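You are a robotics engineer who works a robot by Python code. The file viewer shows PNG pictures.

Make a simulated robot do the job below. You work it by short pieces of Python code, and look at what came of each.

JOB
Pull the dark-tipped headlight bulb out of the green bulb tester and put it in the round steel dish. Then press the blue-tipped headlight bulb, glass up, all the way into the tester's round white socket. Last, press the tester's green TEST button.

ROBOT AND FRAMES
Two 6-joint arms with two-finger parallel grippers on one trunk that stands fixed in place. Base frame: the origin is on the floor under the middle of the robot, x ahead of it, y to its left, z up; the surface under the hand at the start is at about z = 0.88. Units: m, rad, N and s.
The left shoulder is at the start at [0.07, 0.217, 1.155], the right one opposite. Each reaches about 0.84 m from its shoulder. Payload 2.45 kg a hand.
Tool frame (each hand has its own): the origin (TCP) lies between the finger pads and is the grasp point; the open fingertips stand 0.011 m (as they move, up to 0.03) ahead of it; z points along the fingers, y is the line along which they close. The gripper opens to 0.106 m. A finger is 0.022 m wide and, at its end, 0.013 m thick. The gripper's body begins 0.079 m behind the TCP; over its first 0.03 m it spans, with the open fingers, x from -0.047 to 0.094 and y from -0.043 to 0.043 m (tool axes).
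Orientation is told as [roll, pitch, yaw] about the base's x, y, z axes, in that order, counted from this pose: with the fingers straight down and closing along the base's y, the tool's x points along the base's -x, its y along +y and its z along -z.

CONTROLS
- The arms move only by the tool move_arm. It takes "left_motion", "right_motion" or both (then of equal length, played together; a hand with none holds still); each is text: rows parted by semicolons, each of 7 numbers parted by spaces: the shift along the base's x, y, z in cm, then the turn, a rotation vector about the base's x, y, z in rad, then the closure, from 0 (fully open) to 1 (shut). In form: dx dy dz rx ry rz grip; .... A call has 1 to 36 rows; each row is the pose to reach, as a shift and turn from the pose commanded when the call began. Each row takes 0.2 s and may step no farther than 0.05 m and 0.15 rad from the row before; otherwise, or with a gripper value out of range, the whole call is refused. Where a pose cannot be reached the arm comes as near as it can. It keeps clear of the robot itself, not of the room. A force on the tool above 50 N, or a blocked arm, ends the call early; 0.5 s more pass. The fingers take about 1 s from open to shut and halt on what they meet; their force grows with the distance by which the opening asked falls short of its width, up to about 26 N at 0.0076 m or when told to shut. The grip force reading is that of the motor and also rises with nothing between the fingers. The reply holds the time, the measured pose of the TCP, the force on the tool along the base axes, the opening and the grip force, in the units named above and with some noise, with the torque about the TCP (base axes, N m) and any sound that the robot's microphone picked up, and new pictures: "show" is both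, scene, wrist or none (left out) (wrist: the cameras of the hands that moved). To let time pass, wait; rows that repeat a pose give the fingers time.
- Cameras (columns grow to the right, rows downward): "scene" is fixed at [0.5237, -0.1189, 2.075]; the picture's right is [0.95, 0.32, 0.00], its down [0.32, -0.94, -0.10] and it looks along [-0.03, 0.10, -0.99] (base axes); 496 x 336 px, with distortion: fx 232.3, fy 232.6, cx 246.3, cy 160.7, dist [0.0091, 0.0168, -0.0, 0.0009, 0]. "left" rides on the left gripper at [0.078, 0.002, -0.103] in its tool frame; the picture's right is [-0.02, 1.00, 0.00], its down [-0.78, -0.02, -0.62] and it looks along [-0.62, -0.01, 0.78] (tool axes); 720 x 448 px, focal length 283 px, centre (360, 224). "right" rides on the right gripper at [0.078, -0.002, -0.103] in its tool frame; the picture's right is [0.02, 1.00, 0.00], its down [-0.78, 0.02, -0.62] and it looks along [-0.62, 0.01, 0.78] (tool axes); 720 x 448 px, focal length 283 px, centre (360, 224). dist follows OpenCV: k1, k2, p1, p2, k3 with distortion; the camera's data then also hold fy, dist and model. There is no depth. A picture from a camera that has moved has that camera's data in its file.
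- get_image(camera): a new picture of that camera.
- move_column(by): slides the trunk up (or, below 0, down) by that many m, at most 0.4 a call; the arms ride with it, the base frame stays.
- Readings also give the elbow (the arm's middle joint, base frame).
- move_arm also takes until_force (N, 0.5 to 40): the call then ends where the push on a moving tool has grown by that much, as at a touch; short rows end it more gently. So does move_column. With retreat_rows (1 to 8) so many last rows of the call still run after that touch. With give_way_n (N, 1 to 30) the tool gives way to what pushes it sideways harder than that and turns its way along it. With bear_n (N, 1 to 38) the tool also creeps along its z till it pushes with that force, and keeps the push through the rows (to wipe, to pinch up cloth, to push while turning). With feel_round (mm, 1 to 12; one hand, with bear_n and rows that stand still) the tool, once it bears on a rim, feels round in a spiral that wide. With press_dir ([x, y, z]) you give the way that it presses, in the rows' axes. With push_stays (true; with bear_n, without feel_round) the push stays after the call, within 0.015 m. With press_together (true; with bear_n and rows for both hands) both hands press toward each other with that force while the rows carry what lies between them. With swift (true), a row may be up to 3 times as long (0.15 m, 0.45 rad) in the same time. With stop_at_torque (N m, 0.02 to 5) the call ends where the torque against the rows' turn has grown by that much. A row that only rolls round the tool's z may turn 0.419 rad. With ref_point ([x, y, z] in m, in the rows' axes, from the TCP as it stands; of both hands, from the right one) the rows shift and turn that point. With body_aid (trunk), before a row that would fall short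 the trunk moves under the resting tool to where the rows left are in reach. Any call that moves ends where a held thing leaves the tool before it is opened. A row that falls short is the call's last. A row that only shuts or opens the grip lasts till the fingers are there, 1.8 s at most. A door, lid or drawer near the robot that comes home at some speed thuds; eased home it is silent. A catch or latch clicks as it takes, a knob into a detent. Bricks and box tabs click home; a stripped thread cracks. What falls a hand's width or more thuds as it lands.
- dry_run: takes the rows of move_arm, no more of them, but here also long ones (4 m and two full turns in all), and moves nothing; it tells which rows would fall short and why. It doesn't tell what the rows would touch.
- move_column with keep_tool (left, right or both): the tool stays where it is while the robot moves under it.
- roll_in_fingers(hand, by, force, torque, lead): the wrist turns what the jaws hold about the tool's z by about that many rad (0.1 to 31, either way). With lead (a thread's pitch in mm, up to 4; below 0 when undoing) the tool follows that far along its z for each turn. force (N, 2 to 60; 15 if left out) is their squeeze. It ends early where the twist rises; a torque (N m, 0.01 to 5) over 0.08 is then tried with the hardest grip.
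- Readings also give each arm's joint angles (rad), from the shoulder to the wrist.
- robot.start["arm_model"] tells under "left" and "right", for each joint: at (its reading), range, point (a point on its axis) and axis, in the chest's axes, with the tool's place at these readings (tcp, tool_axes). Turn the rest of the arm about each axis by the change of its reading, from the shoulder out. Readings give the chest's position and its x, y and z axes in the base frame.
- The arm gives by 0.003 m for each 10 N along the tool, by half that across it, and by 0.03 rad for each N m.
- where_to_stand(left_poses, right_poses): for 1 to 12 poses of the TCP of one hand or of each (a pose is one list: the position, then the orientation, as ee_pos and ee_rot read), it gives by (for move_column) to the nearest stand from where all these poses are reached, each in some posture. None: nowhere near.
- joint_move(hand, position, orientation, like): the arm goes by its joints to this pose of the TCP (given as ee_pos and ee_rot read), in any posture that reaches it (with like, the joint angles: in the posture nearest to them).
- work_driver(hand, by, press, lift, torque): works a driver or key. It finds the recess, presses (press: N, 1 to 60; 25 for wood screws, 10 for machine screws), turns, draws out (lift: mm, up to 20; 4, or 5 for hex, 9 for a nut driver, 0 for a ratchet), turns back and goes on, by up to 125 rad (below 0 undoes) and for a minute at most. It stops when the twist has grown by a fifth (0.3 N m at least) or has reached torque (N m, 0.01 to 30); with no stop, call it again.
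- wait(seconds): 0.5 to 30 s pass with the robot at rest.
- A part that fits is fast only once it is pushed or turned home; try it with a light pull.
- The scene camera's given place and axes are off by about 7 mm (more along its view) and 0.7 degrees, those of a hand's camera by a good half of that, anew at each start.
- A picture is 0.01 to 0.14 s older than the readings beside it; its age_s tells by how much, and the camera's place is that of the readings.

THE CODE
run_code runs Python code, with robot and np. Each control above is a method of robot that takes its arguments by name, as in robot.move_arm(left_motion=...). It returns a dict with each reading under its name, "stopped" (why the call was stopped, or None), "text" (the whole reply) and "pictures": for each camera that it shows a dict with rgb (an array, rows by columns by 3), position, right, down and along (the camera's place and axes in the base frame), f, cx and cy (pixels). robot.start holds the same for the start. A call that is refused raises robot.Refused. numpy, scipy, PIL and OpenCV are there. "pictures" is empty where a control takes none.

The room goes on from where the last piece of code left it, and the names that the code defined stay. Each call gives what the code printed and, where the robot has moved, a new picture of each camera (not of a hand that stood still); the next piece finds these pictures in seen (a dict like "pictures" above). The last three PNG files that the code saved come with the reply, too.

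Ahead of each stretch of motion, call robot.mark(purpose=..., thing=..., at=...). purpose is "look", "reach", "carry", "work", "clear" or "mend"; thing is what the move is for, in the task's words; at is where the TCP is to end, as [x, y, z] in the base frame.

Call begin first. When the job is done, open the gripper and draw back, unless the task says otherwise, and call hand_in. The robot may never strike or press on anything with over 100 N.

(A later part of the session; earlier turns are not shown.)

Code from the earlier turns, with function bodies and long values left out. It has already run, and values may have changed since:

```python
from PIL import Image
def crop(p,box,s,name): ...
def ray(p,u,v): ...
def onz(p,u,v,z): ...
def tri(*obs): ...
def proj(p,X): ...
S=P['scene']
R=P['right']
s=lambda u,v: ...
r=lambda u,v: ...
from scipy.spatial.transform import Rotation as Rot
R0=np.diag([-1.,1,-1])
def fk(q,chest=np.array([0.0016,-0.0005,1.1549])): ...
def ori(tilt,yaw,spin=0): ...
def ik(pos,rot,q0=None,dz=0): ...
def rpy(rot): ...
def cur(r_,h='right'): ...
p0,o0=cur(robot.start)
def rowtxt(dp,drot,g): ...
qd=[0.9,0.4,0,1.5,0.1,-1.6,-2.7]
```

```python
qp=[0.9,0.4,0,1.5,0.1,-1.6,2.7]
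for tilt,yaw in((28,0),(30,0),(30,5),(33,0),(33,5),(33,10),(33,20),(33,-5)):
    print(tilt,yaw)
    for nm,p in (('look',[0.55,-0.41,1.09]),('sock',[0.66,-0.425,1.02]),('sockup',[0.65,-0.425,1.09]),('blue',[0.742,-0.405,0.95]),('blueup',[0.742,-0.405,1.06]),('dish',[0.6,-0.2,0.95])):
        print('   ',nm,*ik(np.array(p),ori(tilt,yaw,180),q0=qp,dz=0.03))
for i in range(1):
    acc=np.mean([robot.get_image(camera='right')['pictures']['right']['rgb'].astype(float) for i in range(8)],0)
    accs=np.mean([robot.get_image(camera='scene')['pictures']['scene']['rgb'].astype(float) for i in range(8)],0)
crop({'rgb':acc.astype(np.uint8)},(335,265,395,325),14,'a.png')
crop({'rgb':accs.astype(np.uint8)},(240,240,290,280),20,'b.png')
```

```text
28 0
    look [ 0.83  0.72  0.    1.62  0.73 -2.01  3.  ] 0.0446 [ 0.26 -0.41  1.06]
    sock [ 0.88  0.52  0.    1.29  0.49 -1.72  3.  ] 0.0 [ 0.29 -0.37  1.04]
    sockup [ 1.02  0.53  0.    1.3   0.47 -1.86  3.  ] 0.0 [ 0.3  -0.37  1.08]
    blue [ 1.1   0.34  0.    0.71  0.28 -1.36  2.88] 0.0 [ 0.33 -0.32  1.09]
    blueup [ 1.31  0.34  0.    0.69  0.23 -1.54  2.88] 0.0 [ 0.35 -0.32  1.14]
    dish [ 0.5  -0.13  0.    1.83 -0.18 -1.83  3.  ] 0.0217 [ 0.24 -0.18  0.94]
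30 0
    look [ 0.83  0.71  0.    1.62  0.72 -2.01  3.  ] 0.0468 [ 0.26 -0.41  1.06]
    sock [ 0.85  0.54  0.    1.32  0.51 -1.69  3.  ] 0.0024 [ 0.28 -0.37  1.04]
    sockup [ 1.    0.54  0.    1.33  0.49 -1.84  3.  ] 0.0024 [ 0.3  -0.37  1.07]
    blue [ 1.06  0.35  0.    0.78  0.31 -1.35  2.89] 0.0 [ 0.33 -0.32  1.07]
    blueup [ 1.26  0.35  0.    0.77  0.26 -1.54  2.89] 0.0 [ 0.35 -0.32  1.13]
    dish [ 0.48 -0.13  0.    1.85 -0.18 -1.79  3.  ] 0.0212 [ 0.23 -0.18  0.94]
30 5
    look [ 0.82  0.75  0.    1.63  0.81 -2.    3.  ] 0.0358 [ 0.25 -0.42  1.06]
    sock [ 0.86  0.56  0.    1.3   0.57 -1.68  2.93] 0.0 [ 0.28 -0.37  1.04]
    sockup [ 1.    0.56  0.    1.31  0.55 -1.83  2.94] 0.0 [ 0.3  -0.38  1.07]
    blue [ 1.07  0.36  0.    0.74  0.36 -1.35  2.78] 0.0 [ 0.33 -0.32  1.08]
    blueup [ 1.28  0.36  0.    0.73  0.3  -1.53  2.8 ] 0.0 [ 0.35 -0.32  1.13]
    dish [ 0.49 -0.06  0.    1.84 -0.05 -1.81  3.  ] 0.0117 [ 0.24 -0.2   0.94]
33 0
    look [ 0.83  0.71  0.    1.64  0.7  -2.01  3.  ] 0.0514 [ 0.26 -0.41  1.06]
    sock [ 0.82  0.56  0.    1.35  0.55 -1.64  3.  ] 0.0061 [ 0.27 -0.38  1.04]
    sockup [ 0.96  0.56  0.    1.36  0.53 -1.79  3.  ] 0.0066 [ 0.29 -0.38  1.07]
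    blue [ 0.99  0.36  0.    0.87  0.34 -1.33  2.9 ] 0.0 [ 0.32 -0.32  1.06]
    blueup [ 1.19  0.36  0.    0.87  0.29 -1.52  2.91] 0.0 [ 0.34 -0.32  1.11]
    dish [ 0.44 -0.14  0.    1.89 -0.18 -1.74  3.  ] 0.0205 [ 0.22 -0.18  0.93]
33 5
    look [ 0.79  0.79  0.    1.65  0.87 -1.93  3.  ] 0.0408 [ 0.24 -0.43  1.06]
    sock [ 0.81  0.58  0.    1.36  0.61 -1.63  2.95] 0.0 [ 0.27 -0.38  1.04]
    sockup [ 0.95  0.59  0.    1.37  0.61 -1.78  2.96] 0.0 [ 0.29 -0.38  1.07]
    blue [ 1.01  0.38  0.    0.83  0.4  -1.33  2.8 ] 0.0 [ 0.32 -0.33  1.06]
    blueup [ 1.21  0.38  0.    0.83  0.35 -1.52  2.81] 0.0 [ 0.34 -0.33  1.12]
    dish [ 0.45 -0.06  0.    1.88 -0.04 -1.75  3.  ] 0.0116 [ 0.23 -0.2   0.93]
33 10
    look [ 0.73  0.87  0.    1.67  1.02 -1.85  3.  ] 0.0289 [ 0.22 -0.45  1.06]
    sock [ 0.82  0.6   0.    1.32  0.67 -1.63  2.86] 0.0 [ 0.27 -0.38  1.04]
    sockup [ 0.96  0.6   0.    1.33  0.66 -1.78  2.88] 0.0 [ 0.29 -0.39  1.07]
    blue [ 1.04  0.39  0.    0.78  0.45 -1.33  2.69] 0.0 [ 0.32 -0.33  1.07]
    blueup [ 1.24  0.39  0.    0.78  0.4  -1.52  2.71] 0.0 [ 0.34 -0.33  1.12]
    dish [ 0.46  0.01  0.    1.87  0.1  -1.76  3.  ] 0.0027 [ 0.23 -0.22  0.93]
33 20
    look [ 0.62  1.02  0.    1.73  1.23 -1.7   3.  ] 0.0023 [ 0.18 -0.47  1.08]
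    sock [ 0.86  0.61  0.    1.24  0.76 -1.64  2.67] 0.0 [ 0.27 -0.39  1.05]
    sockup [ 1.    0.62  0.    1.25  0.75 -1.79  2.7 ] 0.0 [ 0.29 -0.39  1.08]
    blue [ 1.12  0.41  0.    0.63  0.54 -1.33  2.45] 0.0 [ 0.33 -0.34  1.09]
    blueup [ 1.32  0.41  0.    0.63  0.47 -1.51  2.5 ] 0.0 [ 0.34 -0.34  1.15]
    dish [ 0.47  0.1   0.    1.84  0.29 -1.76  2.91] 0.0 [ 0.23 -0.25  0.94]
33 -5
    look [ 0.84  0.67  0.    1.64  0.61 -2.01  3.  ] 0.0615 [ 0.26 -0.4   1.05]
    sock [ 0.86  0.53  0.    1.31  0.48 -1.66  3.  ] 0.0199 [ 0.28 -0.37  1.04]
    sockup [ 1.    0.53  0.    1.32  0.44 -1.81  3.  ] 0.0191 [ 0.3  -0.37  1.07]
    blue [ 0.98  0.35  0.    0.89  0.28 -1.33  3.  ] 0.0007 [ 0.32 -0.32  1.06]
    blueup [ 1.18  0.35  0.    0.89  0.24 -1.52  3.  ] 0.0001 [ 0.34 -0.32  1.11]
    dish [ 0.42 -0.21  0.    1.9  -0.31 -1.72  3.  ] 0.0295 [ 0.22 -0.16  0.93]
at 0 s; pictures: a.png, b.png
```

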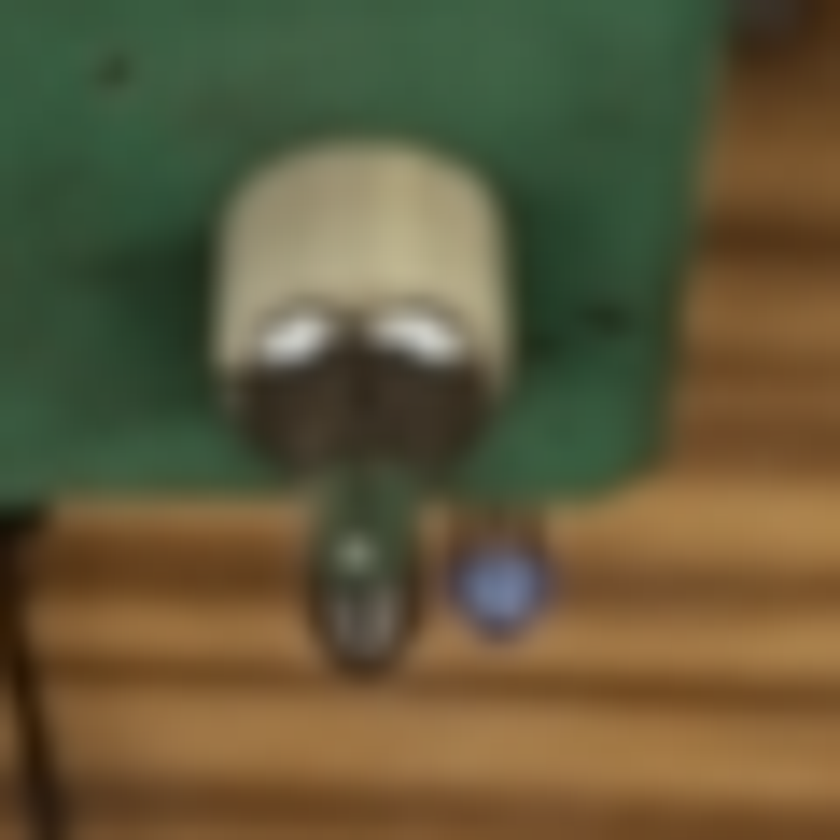

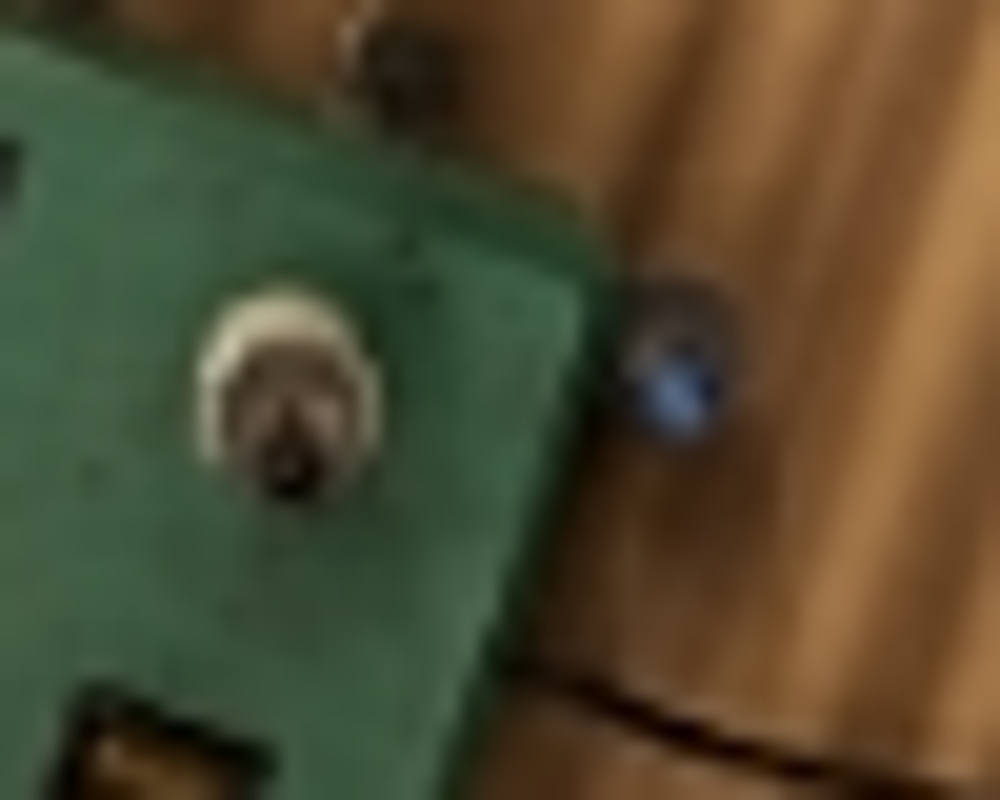

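```python
tp=np.array([0.575,-0.43,1.075]);to=ori(31,19,180)
q1,res,el=ik(tp,to,q0=qp);print(q1,res,el)
q0=np.array(robot.start['right_joint angles'])
for t in np.linspace(0,1,11):
    q=q0+(q1-q0)*t;p,Rm,pts=fk(q)
    print(round(t,1),p.round(3),Rm[:,2].round(2),'cam',(p+Rm@[0.078,0,-0.103]).round(2),'elb',pts[3].round(2))
print(robot.where_to_stand(right_poses=[tp.tolist()+rpy(to)])['text'],rpy(to))
```

```text
[ 0.81  0.86  0.    1.56  1.03 -1.86  2.9 ] 0.0 [ 0.23 -0.44  1.04]
0.0 [ 0.302 -0.441  1.23 ] [ 0.  0. -1.] cam [ 0.22 -0.44  1.33] elb [ 0.02 -0.48  1.29]
0.1 [ 0.324 -0.458  1.216] [ 0.07  0.02 -1.  ] cam [ 0.24 -0.44  1.31] elb [ 0.03 -0.49  1.27]
0.2 [ 0.349 -0.471  1.201] [ 0.14  0.04 -0.99] cam [ 0.27 -0.43  1.29] elb [ 0.05 -0.5   1.24]
0.3 [ 0.375 -0.481  1.184] [ 0.2   0.05 -0.98] cam [ 0.3  -0.43  1.28] elb [ 0.07 -0.51  1.21]
0.4 [ 0.402 -0.488  1.168] [ 0.26  0.07 -0.96] cam [ 0.34 -0.42  1.26] elb [ 0.09 -0.51  1.18]
0.5 [ 0.43  -0.49   1.151] [ 0.31  0.09 -0.95] cam [ 0.38 -0.42  1.25] elb [ 0.11 -0.51  1.15]
0.6 [ 0.459 -0.487  1.134] [ 0.36  0.11 -0.93] cam [ 0.43 -0.42  1.24] elb [ 0.14 -0.51  1.12]
0.7 [ 0.488 -0.481  1.118] [ 0.4   0.12 -0.91] cam [ 0.47 -0.42  1.23] elb [ 0.16 -0.5   1.1 ]
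0.8 [ 0.517 -0.469  1.102] [ 0.43  0.14 -0.89] cam [ 0.52 -0.42  1.22] elb [ 0.18 -0.48  1.08]
0.9 [ 0.546 -0.453  1.088] [ 0.46  0.15 -0.88] cam [ 0.55 -0.43  1.21] elb [ 0.21 -0.46  1.06]
1.0 [ 0.574 -0.432  1.075] [ 0.48  0.16 -0.86] cam [ 0.59 -0.43  1.2 ] elb [ 0.23 -0.44  1.04]
by: 0.0 [-2.220446049250313e-16, 0.5410520681182422, -2.8099800957108707]
at 0 s; pictures: scene
```

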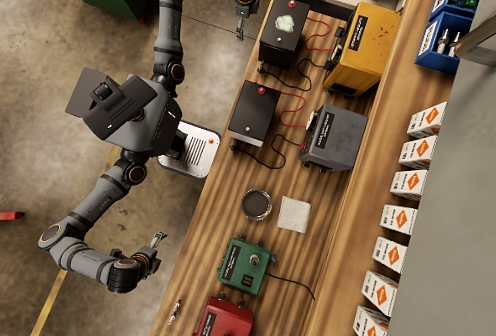

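```python
robot.mark(purpose='reach',thing='dark-tipped headlight bulb',at=tp.tolist())
r1=robot.joint_move(hand='right',position=tp.tolist(),orientation=rpy(to),like=q1.tolist())
print(r1['text'])
def snap(cam='right',n=5):
    ps=[robot.get_image(camera=cam)['pictures'][cam] for i in range(n)]
    p=dict(ps[-1]);p['rgb']=np.mean([x['rgb'].astype(float) for x in ps],0).round().astype(np.uint8)
    for k in ('position','right','down','along'): p[k]=np.mean([x[k] for x in ps],0)
    return p
A=snap()
print({k:A[k] for k in ('position','right','down','along')})
crop(A,(0,0,720,448),2,'a.png')
```

```text
time_s: 3.9
left_ee_pos: [0.3158, 0.469, 1.2227]
left_ee_rot: [0.002, 0.0, 0.0]
left_ft_force: [0.2, 0.3, -0.7]
left_ft_torque: [0.01, 0.02, 0.02]
left_gripper_width: 0.1059
left_grip_force: 0.2
left_joint angles: [0.51, 2.051, 0.0, 1.705, 2.108, -2.014, 0.131]
left_elbow: [0.0282, 0.4813, 1.2862]
right_ee_pos: [0.5764, -0.4289, 1.0754]
right_ee_rot: [0.006, 0.541, -2.805]
right_ft_force: [-1.2, 0.4, 0.5]
right_ft_torque: [-0.03, 0.0, 0.02]
right_gripper_width: 0.106
right_grip_force: 0.0
right_joint angles: [-0.279, 2.279, 0.0, 1.571, 2.513, -0.787, 2.683]
right_elbow: [0.1529, -0.4409, 1.331]
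trunk travel left (down, up): [-0.627, 0.313]
chest position: [0.0023, -0.0001, 1.1542]
chest axes: [[1.0, 0.0, -0.002], [0.0, 1.0, -0.0001], [0.002, 0.0001, 1.0]]
{'position': array([ 0.5866, -0.4214,  1.2033]), 'right': array([ 0.3444, -0.9387,  0.0166]), 'down': array([-0.9317, -0.3396,  0.1285]), 'along': array([-0.115 , -0.0596, -0.9916])}
at 4 s; pictures: scene, right, a.png
```

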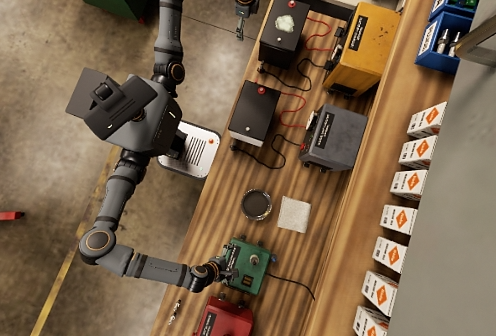

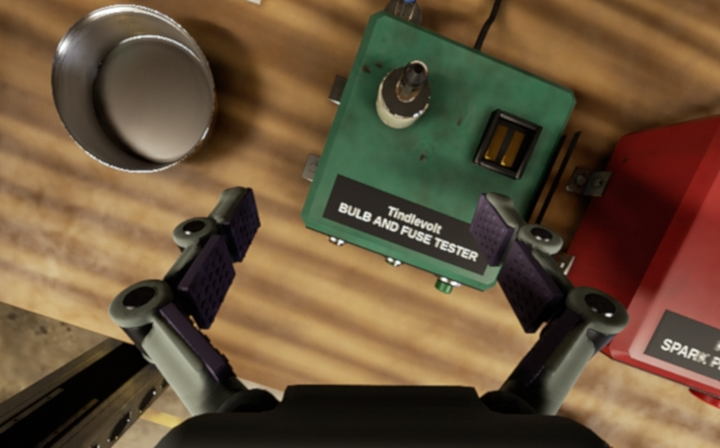

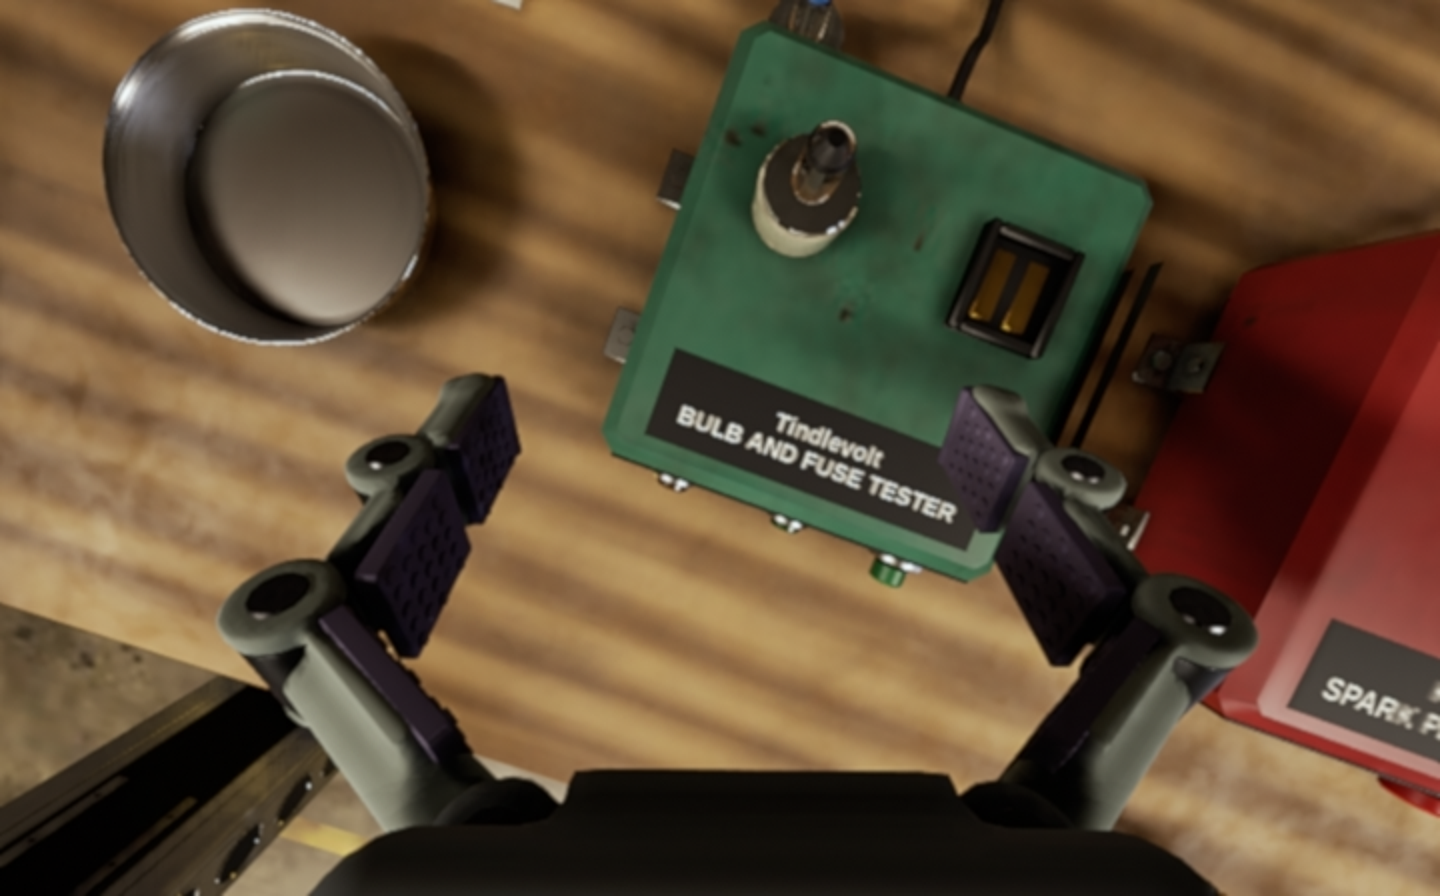

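```python
qn=np.array(r1['right_joint angles']);p,Rm,pts=fk(qn);print(p,Rot.from_matrix(Rm@R0.T).as_euler('xyz'))
R=dict(R);R['rgb']=acc.round().astype(np.uint8);S=dict(S);S['rgb']=accs.round().astype(np.uint8)
def zoom(p,box,s_,name,step=10,gam=1.0,pts=()):
    from PIL import ImageDraw
    a=(255*(p['rgb']/255.)**gam).astype(np.uint8)
    im=Image.fromarray(a).crop(box);im=im.resize((im.width*s_,im.height*s_),Image.BICUBIC)
    d=ImageDraw.Draw(im)
    for u in range((box[0]//step+1)*step,box[2],step):
        x=(u-box[0]+.5)*s_;d.line([(x,0),(x,8)],fill='yellow');d.text((x+2,8),str(u),fill='yellow')
    for v in range((box[1]//step+1)*step,box[3],step):
        y=(v-box[1]+.5)*s_;d.line([(0,y),(8,y)],fill='yellow');d.text((10,y-5),str(v),fill='yellow')
    for u,v in pts:
        x=(u-box[0]+.5)*s_;y=(v-box[1]+.5)*s_;d.ellipse([x-1.5,y-1.5,x+1.5,y+1.5],fill='red')
    im.save(name)
zoom(A,(355,0,465,140),8,'a.png',gam=0.7)
zoom(A,(290,160,510,310),6,'b.png',gam=0.8)
zoom(R,(270,200,410,320),9,'c.png',gam=0.8)
```

```text
[ 0.57321369 -0.43002886  1.0777212 ] [ 0.00749058  0.54307355 -2.80355992]
at 4 s; pictures: a.png, b.png, c.png
```

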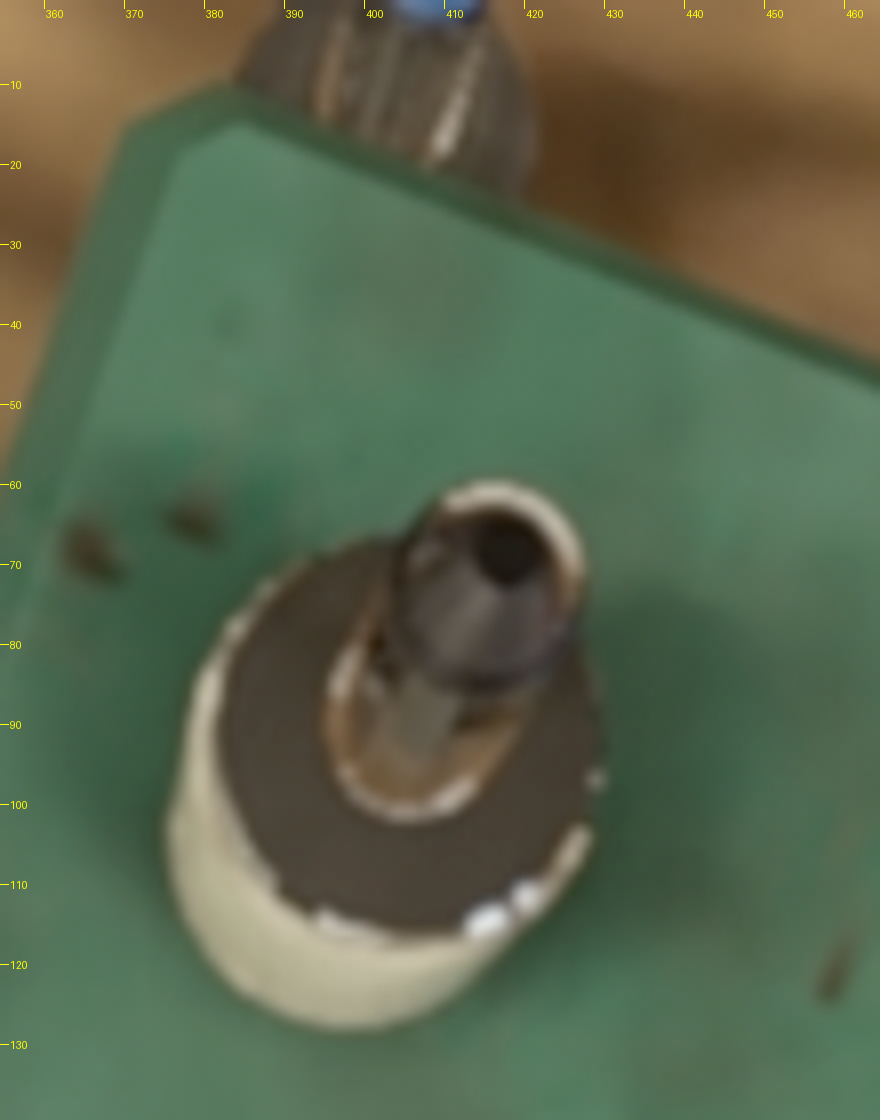

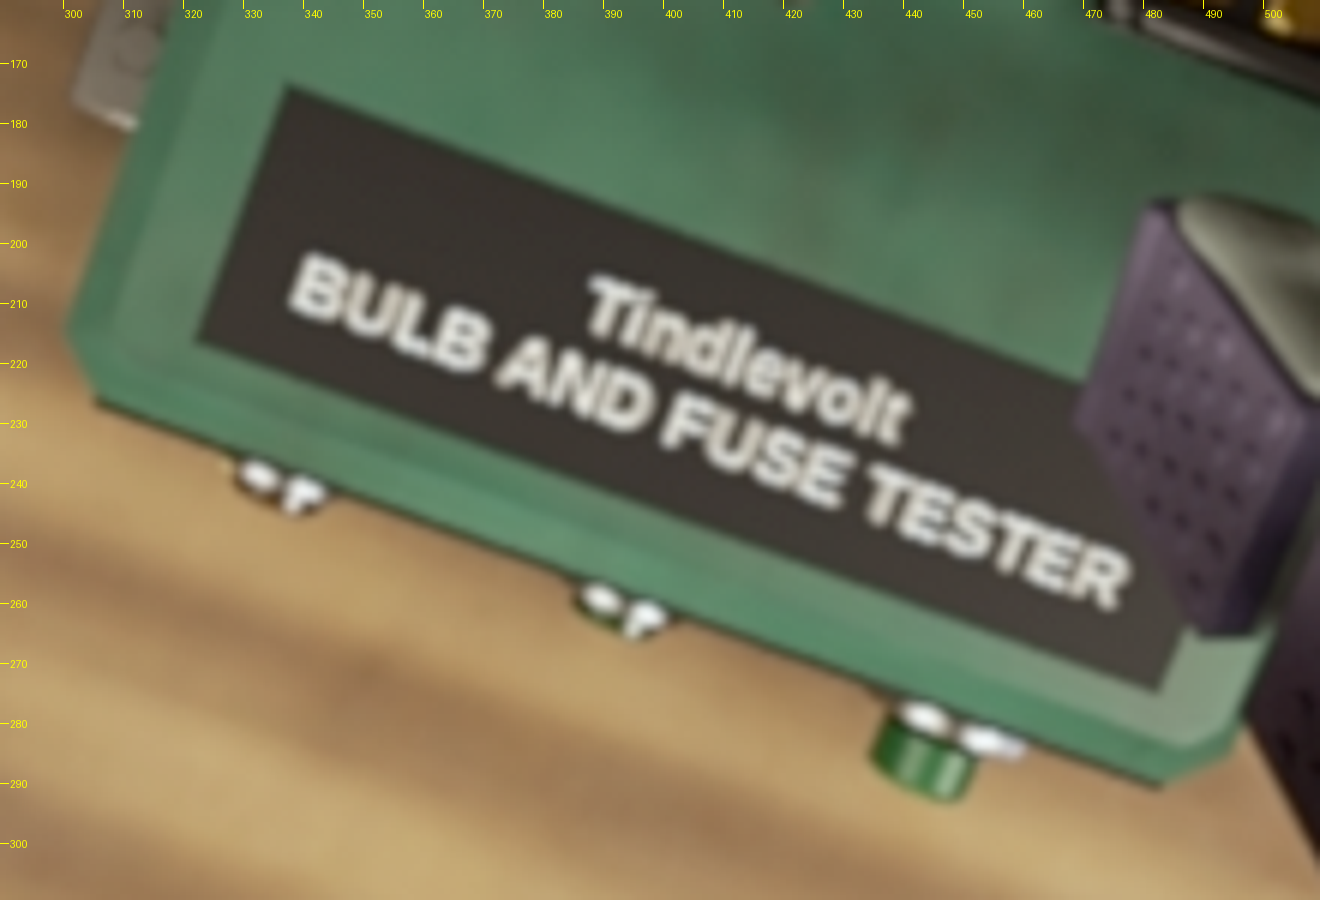

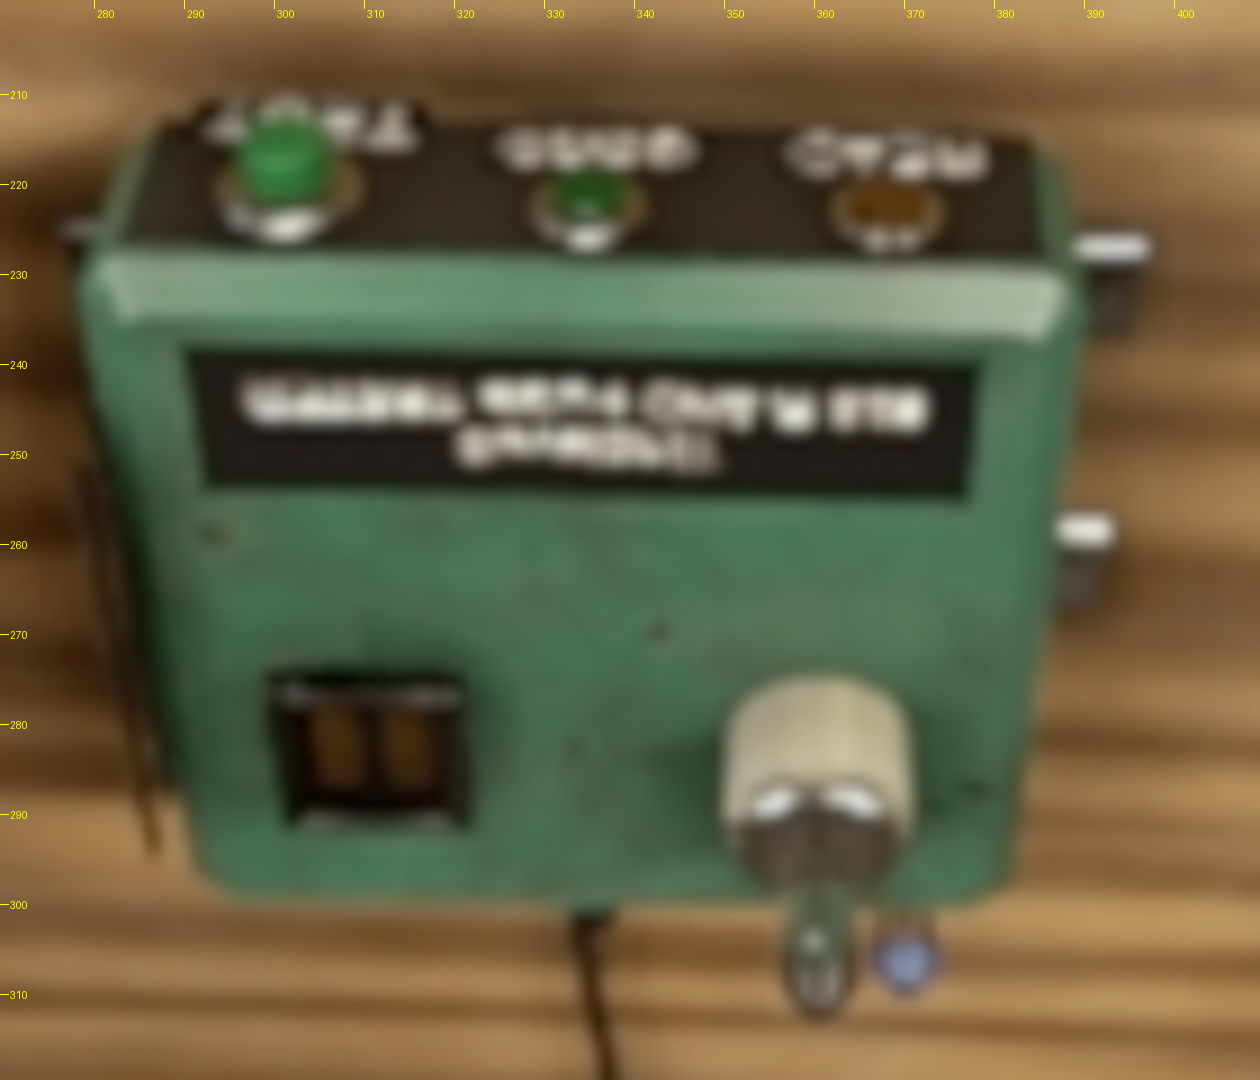

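```python
def T(n,a,b): print(n,*tri((A,*a),(R,*b)))
T('label FL',(322,216.5),(378.5,240))
T('label BL',(337.3,173.3),(377,255.3))
T('label FR',(482.7,275),(290,238))
T('spot',(423,157.5),(342.5,269.7))
T('spot2',(379,65),(377.5,287.3))
T('dark tip',(418,67.5),(360.5,311))
T('base top',(405.5,91.5),(360.5,293))
T('button face',(441.5,289.5),(301,216.5))
T('blue tip',(410,-3),(370.2,308))
for z in (0.95,0.955,0.96): print('back edge',z,onz(A,383,9.5,z).round(4),onz(A,464,45.5,z).round(4),onz(R,340,300,z).round(4))
for z in (0.985,0.99,0.995):
    print(z,[onz(A,*uv,z).round(4) for uv in ((381,91),(430,92),(405,66.5),(406,117))])
print('sock bottom',[onz(A,*uv,0.956).round(4) for uv in ((375.3,104),(398,128))])
zoom(A,(40,0,240,190),5,'a.png',step=20)
```

```text
label FL [ 0.5533 -0.4027  0.9599] [0.0002, 0.0002]
label BL [ 0.5925 -0.4028  0.9582] [0.0001, 0.0001]
label FR [ 0.5527 -0.5567  0.9586] [0.0007, 0.0007]
spot [ 0.6298 -0.4666  0.9608] [0.0002, 0.0002]
spot2 [ 0.6871 -0.4008  0.9557] [0.0047, 0.0047]
dark tip [ 0.6645 -0.4319  1.0282] [0.0002, 0.0002]
base top [ 0.6637 -0.4318  0.9888] [0.0001, 0.0001]
button face [ 0.522  -0.5372  0.936 ] [0.0014, 0.0014]
blue tip [ 0.7325 -0.4106  0.9738] [0.0009, 0.0009]
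back edge 0.95 [ 0.731 -0.393  0.95 ] [ 0.7291 -0.4666  0.95  ] [ 0.7386 -0.4747  0.95  ]
back edge 0.955 [ 0.7282 -0.3936  0.955 ] [ 0.7263 -0.4658  0.955 ] [ 0.7318 -0.4742  0.955 ]
back edge 0.96 [ 0.7253 -0.3942  0.96  ] [ 0.7235 -0.4649  0.96  ] [ 0.7251 -0.4738  0.96  ]
0.985 [array([ 0.6591, -0.4151,  0.985 ]), array([ 0.6711, -0.4492,  0.985 ]), array([ 0.6811, -0.4255,  0.985 ]), array([ 0.6484, -0.439 ,  0.985 ])]
0.99 [array([ 0.6575, -0.4152,  0.99  ]), array([ 0.6692, -0.4486,  0.99  ]), array([ 0.6789, -0.4254,  0.99  ]), array([ 0.647 , -0.4386,  0.99  ])]
0.995 [array([ 0.6558, -0.4154,  0.995 ]), array([ 0.6672, -0.4479,  0.995 ]), array([ 0.6768, -0.4253,  0.995 ]), array([ 0.6456, -0.4382,  0.995 ])]
sock bottom [array([ 0.6574, -0.4134,  0.956 ]), array([ 0.6459, -0.4383,  0.956 ])]
at 4 s; pictures: a.png
```

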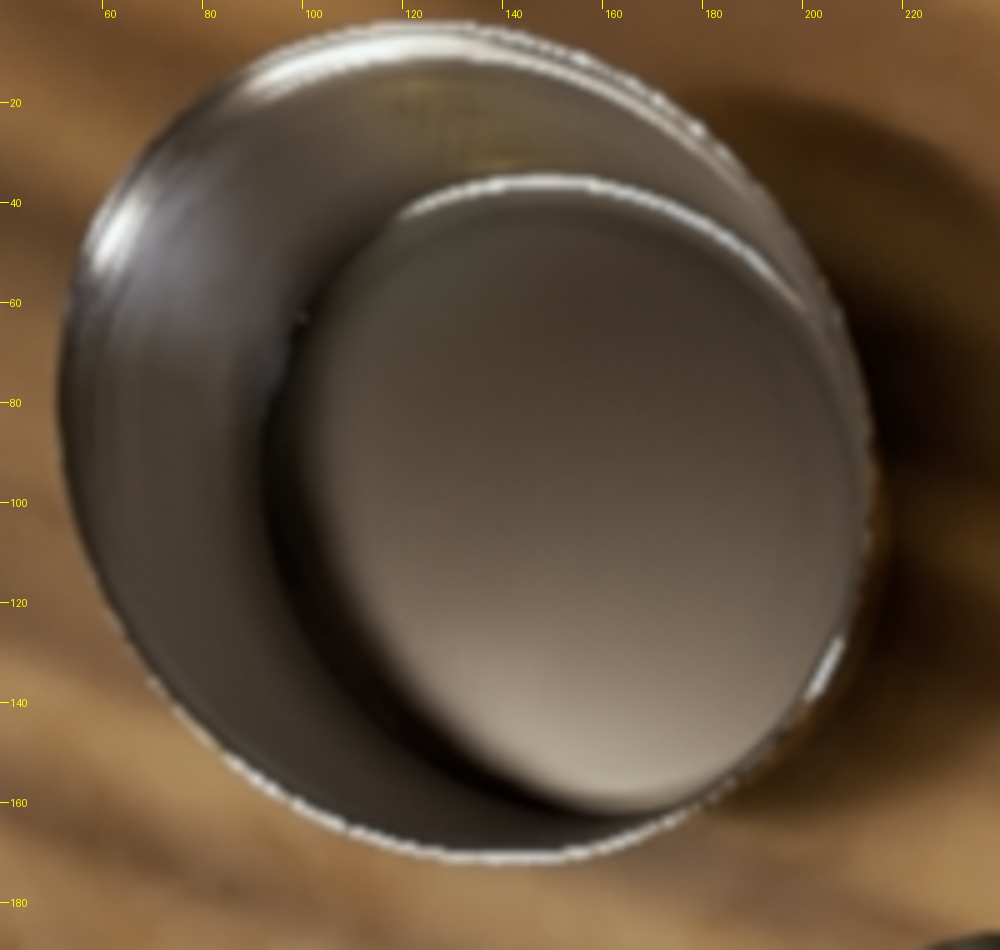

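```python
qu=qn.copy()
for yaw in (19,25,30,35):
    o=ori(31,yaw,180);zt=o.apply([0,0,-1]);h=np.array([np.cos(np.radians(yaw)),np.sin(np.radians(yaw)),0])
    g=np.array([0.664,-0.432,0.999])+0.006*h-0.029*zt
    print(yaw,g.round(4))
    for dz in (0,0.05,0.09): print('   ',*ik(g+[0,0,dz],o,q0=qu))
qa,_,_=ik(g+[0,0,0.08],ori(31,30,180),q0=qu)
for tgt,yw in (([0.59,-0.23,1.07],25),([0.60,-0.30,1.10],25)):
    qb,res,_=ik(np.array(tgt),ori(31,yw,180),q0=qp);print(qb,res)
    for t in np.linspace(0,1,11):
        q=qa+(qb-qa)*t;p,Rm,pts=fk(q)
        print(round(t,1),p.round(3),Rm[:,2].round(2),'elb',pts[3].round(2))
# dish rim and floor
rim=[(51,80),(63,43),(90,13),(127,3.5),(172,18),(200,48),(214,92),(207,128),(180,160),(140,172),(100,162),(66,129)]
flo=[(92,92),(101,63),(121,42),(148,35),(180,45),(200,62),(162,162),(125,147),(100,120)]
def circ(Pn):
    Pn=np.array(Pn)[:,:2];M=np.c_[2*Pn,np.ones(len(Pn))];s_=np.linalg.lstsq(M,(Pn**2).sum(1),rcond=None)[0]
    c=s_[:2];rr=np.linalg.norm(Pn-c,axis=1);return c.round(4),rr.mean().round(4),rr.std().round(4)
for z in (0.90,0.91,0.92,0.93,0.94): print('rim',z,circ([onz(A,*uv,z) for uv in rim]),onz(*s(580,208),z).round(4))
print('floor',circ([onz(A,*uv,0.884) for uv in flo]))
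```

```text
19 [ 0.6556 -0.4349  1.0239]
    [-0.64  2.51  0.    1.35  2.86 -0.6   2.5 ] 0.0215 [ 0.24 -0.39  1.33]
    [-0.57  2.53  0.    1.31  2.86 -0.71  2.52] 0.0208 [ 0.23 -0.39  1.34]
    [-0.52  2.55  0.    1.27  2.86 -0.79  2.54] 0.0225 [ 0.22 -0.38  1.36]
25 [ 0.6559 -0.4358  1.0239]
    [-0.63  2.49  0.    1.36  2.86 -0.62  2.4 ] 0.0305 [ 0.23 -0.4   1.33]
    [-0.56  2.51  0.    1.32  2.86 -0.72  2.42] 0.0298 [ 0.22 -0.39  1.34]
    [-0.51  2.53  0.    1.28  2.86 -0.8   2.43] 0.0315 [ 0.21 -0.39  1.35]
30 [ 0.6563 -0.4365  1.0239]
    [-0.62  2.47  0.    1.36  2.86 -0.64  2.31] 0.038 [ 0.23 -0.4   1.33]
    [-0.55  2.49  0.    1.32  2.86 -0.74  2.33] 0.0373 [ 0.22 -0.4   1.34]
    [-0.5   2.52  0.    1.28  2.86 -0.81  2.35] 0.0391 [ 0.21 -0.39  1.35]
35 [ 0.6567 -0.4371  1.0239]
    [-0.61  2.46  0.    1.37  2.86 -0.65  2.23] 0.0454 [ 0.23 -0.4   1.33]
    [-0.54  2.48  0.    1.33  2.86 -0.75  2.25] 0.0448 [ 0.22 -0.4   1.34]
    [-0.49  2.51  0.    1.29  2.86 -0.83  2.27] 0.0466 [ 0.21 -0.39  1.35]
[ 0.8   0.3   0.    1.83  0.62 -2.01  2.99] 0.017
0.0 [ 0.635 -0.438  1.103] [ 0.52  0.11 -0.85] elb [ 0.21 -0.39  1.35]
0.1 [ 0.581 -0.485  1.086] [ 0.46  0.15 -0.87] elb [ 0.17 -0.44  1.33]
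0.2 [ 0.535 -0.509  1.056] [ 0.41  0.2  -0.89] elb [ 0.13 -0.48  1.29]
0.3 [ 0.504 -0.513  1.02 ] [ 0.36  0.26 -0.9 ] elb [ 0.11 -0.5   1.23]
0.4 [ 0.49  -0.5    0.985] [ 0.33  0.3  -0.9 ] elb [ 0.1  -0.51  1.17]
0.5 [ 0.492 -0.473  0.958] [ 0.31  0.32 -0.9 ] elb [ 0.11 -0.51  1.11]
0.6 [ 0.509 -0.436  0.944] [ 0.31  0.33 -0.89] elb [ 0.13 -0.49  1.06]
0.7 [ 0.534 -0.391  0.948] [ 0.33  0.32 -0.89] elb [ 0.16 -0.46  1.01]
0.8 [ 0.561 -0.341  0.971] [ 0.38  0.3  -0.87] elb [ 0.21 -0.42  0.98]
0.9 [ 0.583 -0.287  1.012] [ 0.45  0.28 -0.85] elb [ 0.25 -0.37  0.97]
1.0 [ 0.593 -0.233  1.067] [ 0.52  0.26 -0.81] elb [ 0.29 -0.31  0.98]
[ 0.92  0.48  0.    1.67  0.77 -2.01  2.94] 0.0104
0.0 [ 0.635 -0.438  1.103] [ 0.52  0.11 -0.85] elb [ 0.21 -0.39  1.35]
0.1 [ 0.586 -0.486  1.101] [ 0.49  0.14 -0.86] elb [ 0.17 -0.44  1.33]
0.2 [ 0.543 -0.515  1.085] [ 0.45  0.18 -0.87] elb [ 0.13 -0.47  1.3 ]
0.3 [ 0.513 -0.528  1.061] [ 0.42  0.23 -0.88] elb [ 0.11 -0.5   1.25]
0.4 [ 0.498 -0.525  1.033] [ 0.4   0.27 -0.88] elb [ 0.1  -0.51  1.19]
0.5 [ 0.498 -0.509  1.01 ] [ 0.38  0.29 -0.88] elb [ 0.1  -0.51  1.14]
0.6 [ 0.512 -0.482  0.996] [ 0.37  0.31 -0.88] elb [ 0.13 -0.5   1.09]
0.7 [ 0.535 -0.446  0.996] [ 0.38  0.3  -0.87] elb [ 0.16 -0.48  1.05]
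0.8 [ 0.562 -0.402  1.014] [ 0.41  0.29 -0.87] elb [ 0.21 -0.45  1.02]
0.9 [ 0.587 -0.354  1.048] [ 0.45  0.27 -0.85] elb [ 0.25 -0.4   1.01]
1.0 [ 0.601 -0.301  1.098] [ 0.5   0.24 -0.83] elb [ 0.3  -0.35  1.02]
rim 0.9 (array([ 0.6   , -0.1787]), np.float64(0.0802), np.float64(0.0009)) [ 0.6003 -0.1926  0.9   ]
rim 0.91 (array([ 0.5996, -0.1867]), np.float64(0.0776), np.float64(0.0009)) [ 0.5997 -0.192   0.91  ]
rim 0.92 (array([ 0.5991, -0.1947]), np.float64(0.075), np.float64(0.0009)) [ 0.599  -0.1914  0.92  ]
rim 0.93 (array([ 0.5987, -0.2027]), np.float64(0.0723), np.float64(0.0009)) [ 0.5984 -0.1908  0.93  ]
rim 0.94 (array([ 0.5982, -0.2107]), np.float64(0.0697), np.float64(0.0008)) [ 0.5977 -0.1901  0.94  ]
floor (array([ 0.6001, -0.1886]), np.float64(0.0635), np.float64(0.0011))
at 4 s; pictures: none, as the robot has not moved
```

```python
for tgt,tl,yw in (([0.64,-0.435,1.07],31,12),([0.64,-0.43,1.10],33,12),([0.66,-0.42,1.12],35,10),([0.67,-0.42,1.10],40,10)):
    qb,res,_=ik(np.array(tgt),ori(tl,yw,180),q0=qp);print(tgt,qb,res,'up:',ik(np.array(tgt),ori(tl,yw,180),q0=qn))
    for t in np.linspace(0,1,11):
        q=qn+(qb-qn)*t;p,Rm,pts=fk(q)
        print('  ',round(t,1),p.round(3),Rm[:,2].round(2),'elb',pts[3].round(2))
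print('red',onz(A,665,310,1.03),onz(R,101,247,1.03),tri((A,665,310),(R,178,260)),tri((A,644,354),(R,173,248)))
```

```text
[0.64, -0.435, 1.07] [ 1.    0.62  0.    1.3   0.68 -1.83  2.83] 0.0 up: (array([-0.57,  2.52,  0.  ,  1.31,  2.86, -0.73,  2.61]), 0.0016, array([ 0.22, -0.39,  1.34]))
   0.0 [ 0.573 -0.43   1.078] [ 0.49  0.16 -0.86] elb [ 0.15 -0.44  1.33]
   0.1 [ 0.557 -0.472  1.092] [ 0.52  0.15 -0.84] elb [ 0.12 -0.47  1.3 ]
   0.2 [ 0.542 -0.508  1.096] [ 0.55  0.14 -0.82] elb [ 0.1  -0.49  1.26]
   0.3 [ 0.532 -0.536  1.089] [ 0.57  0.12 -0.81] elb [ 0.09 -0.51  1.22]
   0.4 [ 0.53  -0.554  1.076] [ 0.58  0.11 -0.81] elb [ 0.1  -0.51  1.18]
   0.5 [ 0.535 -0.562  1.061] [ 0.58  0.11 -0.81] elb [ 0.11 -0.51  1.13]
   0.6 [ 0.549 -0.558  1.046] [ 0.58  0.11 -0.81] elb [ 0.14 -0.5   1.09]
   0.7 [ 0.569 -0.542  1.037] [ 0.57  0.11 -0.82] elb [ 0.17 -0.48  1.07]
   0.8 [ 0.594 -0.515  1.036] [ 0.55  0.11 -0.83] elb [ 0.21 -0.46  1.05]
   0.9 [ 0.619 -0.478  1.046] [ 0.53  0.12 -0.84] elb [ 0.25 -0.43  1.04]
   1.0 [ 0.642 -0.432  1.069] [ 0.51  0.11 -0.86] elb [ 0.29 -0.39  1.05]
[0.64, -0.43, 1.1] [ 1.06  0.62  0.    1.31  0.68 -1.86  2.84] 0.0 up: (array([-0.51,  2.52,  0.  ,  1.32,  2.86, -0.74,  2.63]), 0.0014, array([ 0.21, -0.39,  1.35]))
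   0.0 [ 0.573 -0.43   1.078] [ 0.49  0.16 -0.86] elb [ 0.15 -0.44  1.33]
   0.1 [ 0.556 -0.471  1.095] [ 0.53  0.15 -0.84] elb [ 0.12 -0.47  1.3 ]
   0.2 [ 0.542 -0.507  1.1  ] [ 0.55  0.14 -0.82] elb [ 0.1  -0.49  1.26]
   0.3 [ 0.532 -0.534  1.096] [ 0.58  0.13 -0.81] elb [ 0.09 -0.51  1.22]
   0.4 [ 0.529 -0.552  1.086] [ 0.59  0.12 -0.8 ] elb [ 0.1  -0.51  1.18]
   0.5 [ 0.535 -0.559  1.073] [ 0.6   0.11 -0.8 ] elb [ 0.11 -0.51  1.13]
   0.6 [ 0.55  -0.555  1.062] [ 0.59  0.11 -0.8 ] elb [ 0.14 -0.5   1.1 ]
   0.7 [ 0.57  -0.539  1.057] [ 0.59  0.11 -0.8 ] elb [ 0.17 -0.48  1.07]
   0.8 [ 0.595 -0.512  1.061] [ 0.57  0.12 -0.81] elb [ 0.21 -0.46  1.06]
   0.9 [ 0.619 -0.475  1.076] [ 0.56  0.12 -0.82] elb [ 0.26 -0.43  1.05]
   1.0 [ 0.64  -0.43   1.103] [ 0.54  0.11 -0.84] elb [ 0.3  -0.39  1.06]
[0.66, -0.42, 1.12] [ 1.13  0.55  0.    1.25  0.59 -1.84  2.85] 0.0 up: (array([-0.5 ,  2.57,  0.  ,  1.33,  2.86, -0.68,  2.7 ]), 0.01, array([ 0.21, -0.38,  1.36]))
   0.0 [ 0.573 -0.43   1.078] [ 0.49  0.16 -0.86] elb [ 0.15 -0.44  1.33]
   0.1 [ 0.557 -0.475  1.098] [ 0.54  0.15 -0.83] elb [ 0.12 -0.47  1.3 ]
   0.2 [ 0.543 -0.514  1.104] [ 0.57  0.13 -0.81] elb [ 0.1  -0.5   1.26]
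   0.3 [ 0.535 -0.544  1.1  ] [ 0.6   0.11 -0.79] elb [ 0.09 -0.51  1.22]
   0.4 [ 0.534 -0.564  1.089] [ 0.62  0.1  -0.78] elb [ 0.1  -0.51  1.17]
   0.5 [ 0.542 -0.571  1.076] [ 0.63  0.09 -0.78] elb [ 0.12 -0.51  1.13]
   0.6 [ 0.56  -0.565  1.064] [ 0.62  0.09 -0.78] elb [ 0.15 -0.5   1.09]
   0.7 [ 0.584 -0.545  1.06 ] [ 0.62  0.1  -0.78] elb [ 0.19 -0.48  1.07]
   0.8 [ 0.612 -0.513  1.066] [ 0.6   0.1  -0.79] elb [ 0.23 -0.45  1.05]
   0.9 [ 0.639 -0.47   1.085] [ 0.58  0.11 -0.81] elb [ 0.27 -0.41  1.06]
   1.0 [ 0.66  -0.418  1.117] [ 0.56  0.1  -0.82] elb [ 0.31 -0.37  1.07]
[0.67, -0.42, 1.1] [ 1.03  0.59  0.    1.32  0.67 -1.71  2.88] 0.0 up: (array([-0.52,  2.54,  0.  ,  1.39,  2.86, -0.53,  2.69]), 0.0113, array([ 0.22, -0.38,  1.35]))
   0.0 [ 0.573 -0.43   1.078] [ 0.49  0.16 -0.86] elb [ 0.15 -0.44  1.33]
   0.1 [ 0.559 -0.472  1.094] [ 0.53  0.15 -0.83] elb [ 0.12 -0.47  1.3 ]
   0.2 [ 0.546 -0.507  1.099] [ 0.57  0.14 -0.81] elb [ 0.1  -0.49  1.26]
   0.3 [ 0.539 -0.534  1.094] [ 0.6   0.13 -0.79] elb [ 0.09 -0.51  1.22]
   0.4 [ 0.54  -0.551  1.084] [ 0.63  0.12 -0.77] elb [ 0.1  -0.51  1.17]
   0.5 [ 0.549 -0.557  1.071] [ 0.64  0.11 -0.76] elb [ 0.11 -0.51  1.13]
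   0.6 [ 0.566 -0.552  1.061] [ 0.65  0.11 -0.75] elb [ 0.14 -0.5   1.09]
   0.7 [ 0.59  -0.535  1.056] [ 0.65  0.11 -0.75] elb [ 0.17 -0.48  1.06]
   0.8 [ 0.618 -0.506  1.06 ] [ 0.65  0.11 -0.75] elb [ 0.22 -0.46  1.05]
   0.9 [ 0.646 -0.467  1.076] [ 0.64  0.11 -0.76] elb [ 0.26 -0.42  1.04]
   1.0 [ 0.67  -0.419  1.103] [ 0.64  0.11 -0.76] elb [ 0.3  -0.38  1.05]
red [ 0.5816242  -0.63947634  1.03      ] [ 0.5132947  -0.81175112  1.03      ] (array([ 0.5831, -0.7415,  0.9701]), [0.017, 0.017]) (array([ 0.5402, -0.7255,  0.9848]), [0.0175, 0.0175])
at 4 s; pictures: none, as the robot has not moved
```

```python
tp=np.array([0.668,-0.422,1.10]);to=ori(34,10,180)
q1,res,el=ik(tp,to,q0=qp);print(q1,res,el,ik(tp,to,q0=qn))
robot.mark(purpose='reach',thing='dark-tipped headlight bulb',at=tp.tolist())
try:
    r2=robot.joint_move(hand='right',position=tp.tolist(),orientation=rpy(to),like=q1.tolist())
    print(r2['text'])
    B=snap()
    crop(B,(0,0,720,448),2,'a.png')
except robot.Refused as e: print('refused',e)
```

```text
[ 1.12  0.54  0.    1.21  0.57 -1.81  2.83] 0.0 [ 0.31 -0.37  1.07] (array([-0.54,  2.57,  0.  ,  1.33,  2.86, -0.65,  2.69]), 0.0145, array([ 0.22, -0.38,  1.35]))
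time_s: 7.4
left_ee_pos: [0.316, 0.4691, 1.2228]
left_ee_rot: [0.002, 0.0, 0.0]
left_ft_force: [0.6, -0.6, -0.5]
left_ft_torque: [0.06, 0.0, 0.01]
left_gripper_width: 0.1059
left_grip_force: 0.1
left_joint angles: [0.515, 2.046, 0.0, 1.707, 2.105, -2.018, 0.133]
left_elbow: [0.0295, 0.4822, 1.2885]
right_ee_pos: [0.6677, -0.4218, 1.1009]
right_ee_rot: [-0.005, 0.593, -2.968]
right_ft_force: [-0.1, -1.1, 0.2]
right_ft_torque: [-0.02, 0.01, 0.0]
right_gripper_width: 0.106
right_grip_force: 0.1
right_joint angles: [1.115, 0.548, 0.0, 1.223, 0.583, -1.812, 2.838]
right_elbow: [0.3111, -0.3691, 1.0704]
trunk travel left (down, up): [-0.627, 0.313]
chest position: [0.0033, 0.0006, 1.1545]
chest axes: [[1.0, 0.0001, -0.0026], [-0.0001, 1.0, -0.0002], [0.0026, 0.0002, 1.0]]
at 7 s; pictures: scene, right, a.png
```

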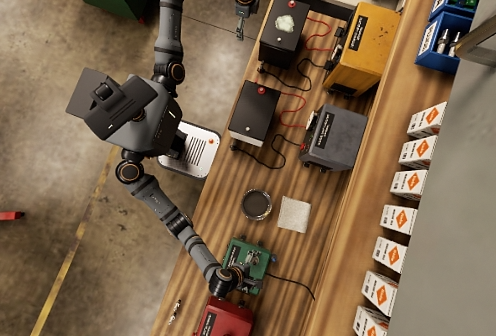

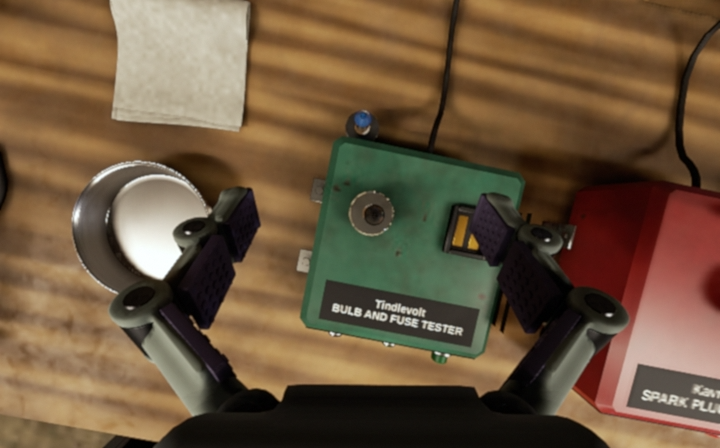

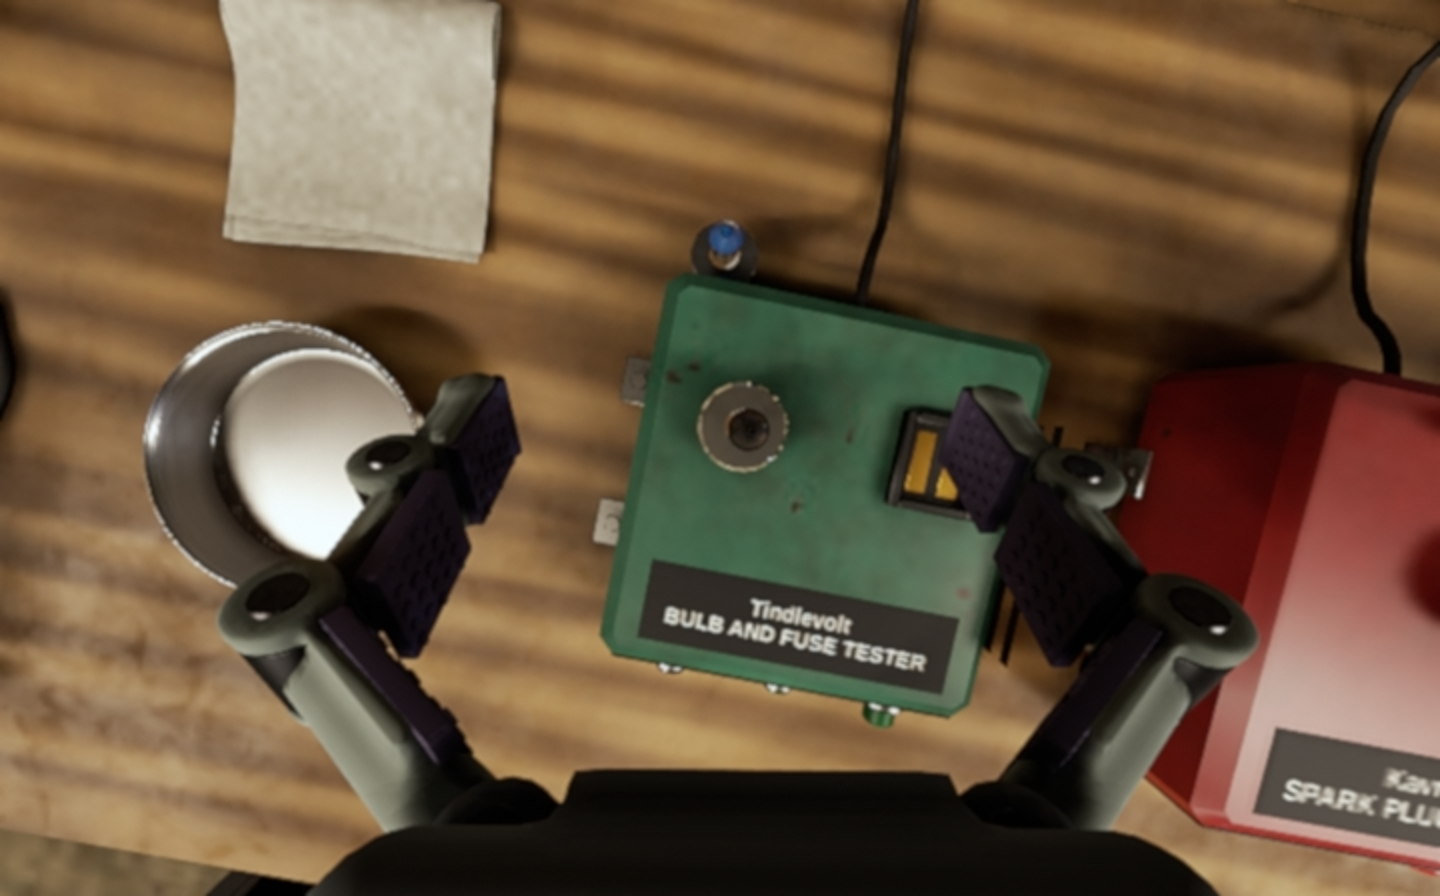

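```python
print({k:B[k] for k in ('position','right','down','along')})
zoom(B,(320,100,420,245),7,'a.png',gam=0.7)
zoom(B,(290,260,500,375),6,'b.png',gam=0.8)
zoom(B,(160,175,570,345),3,'c.png',gam=0.6,step=20)
```

```text
{'position': array([ 0.6737, -0.4171,  1.2286]), 'right': array([ 0.1932, -0.9811,  0.0089]), 'down': array([-0.9783, -0.1919,  0.0776]), 'along': array([-0.0744, -0.0237, -0.997 ])}
at 7 s; pictures: a.png, b.png, c.png
```

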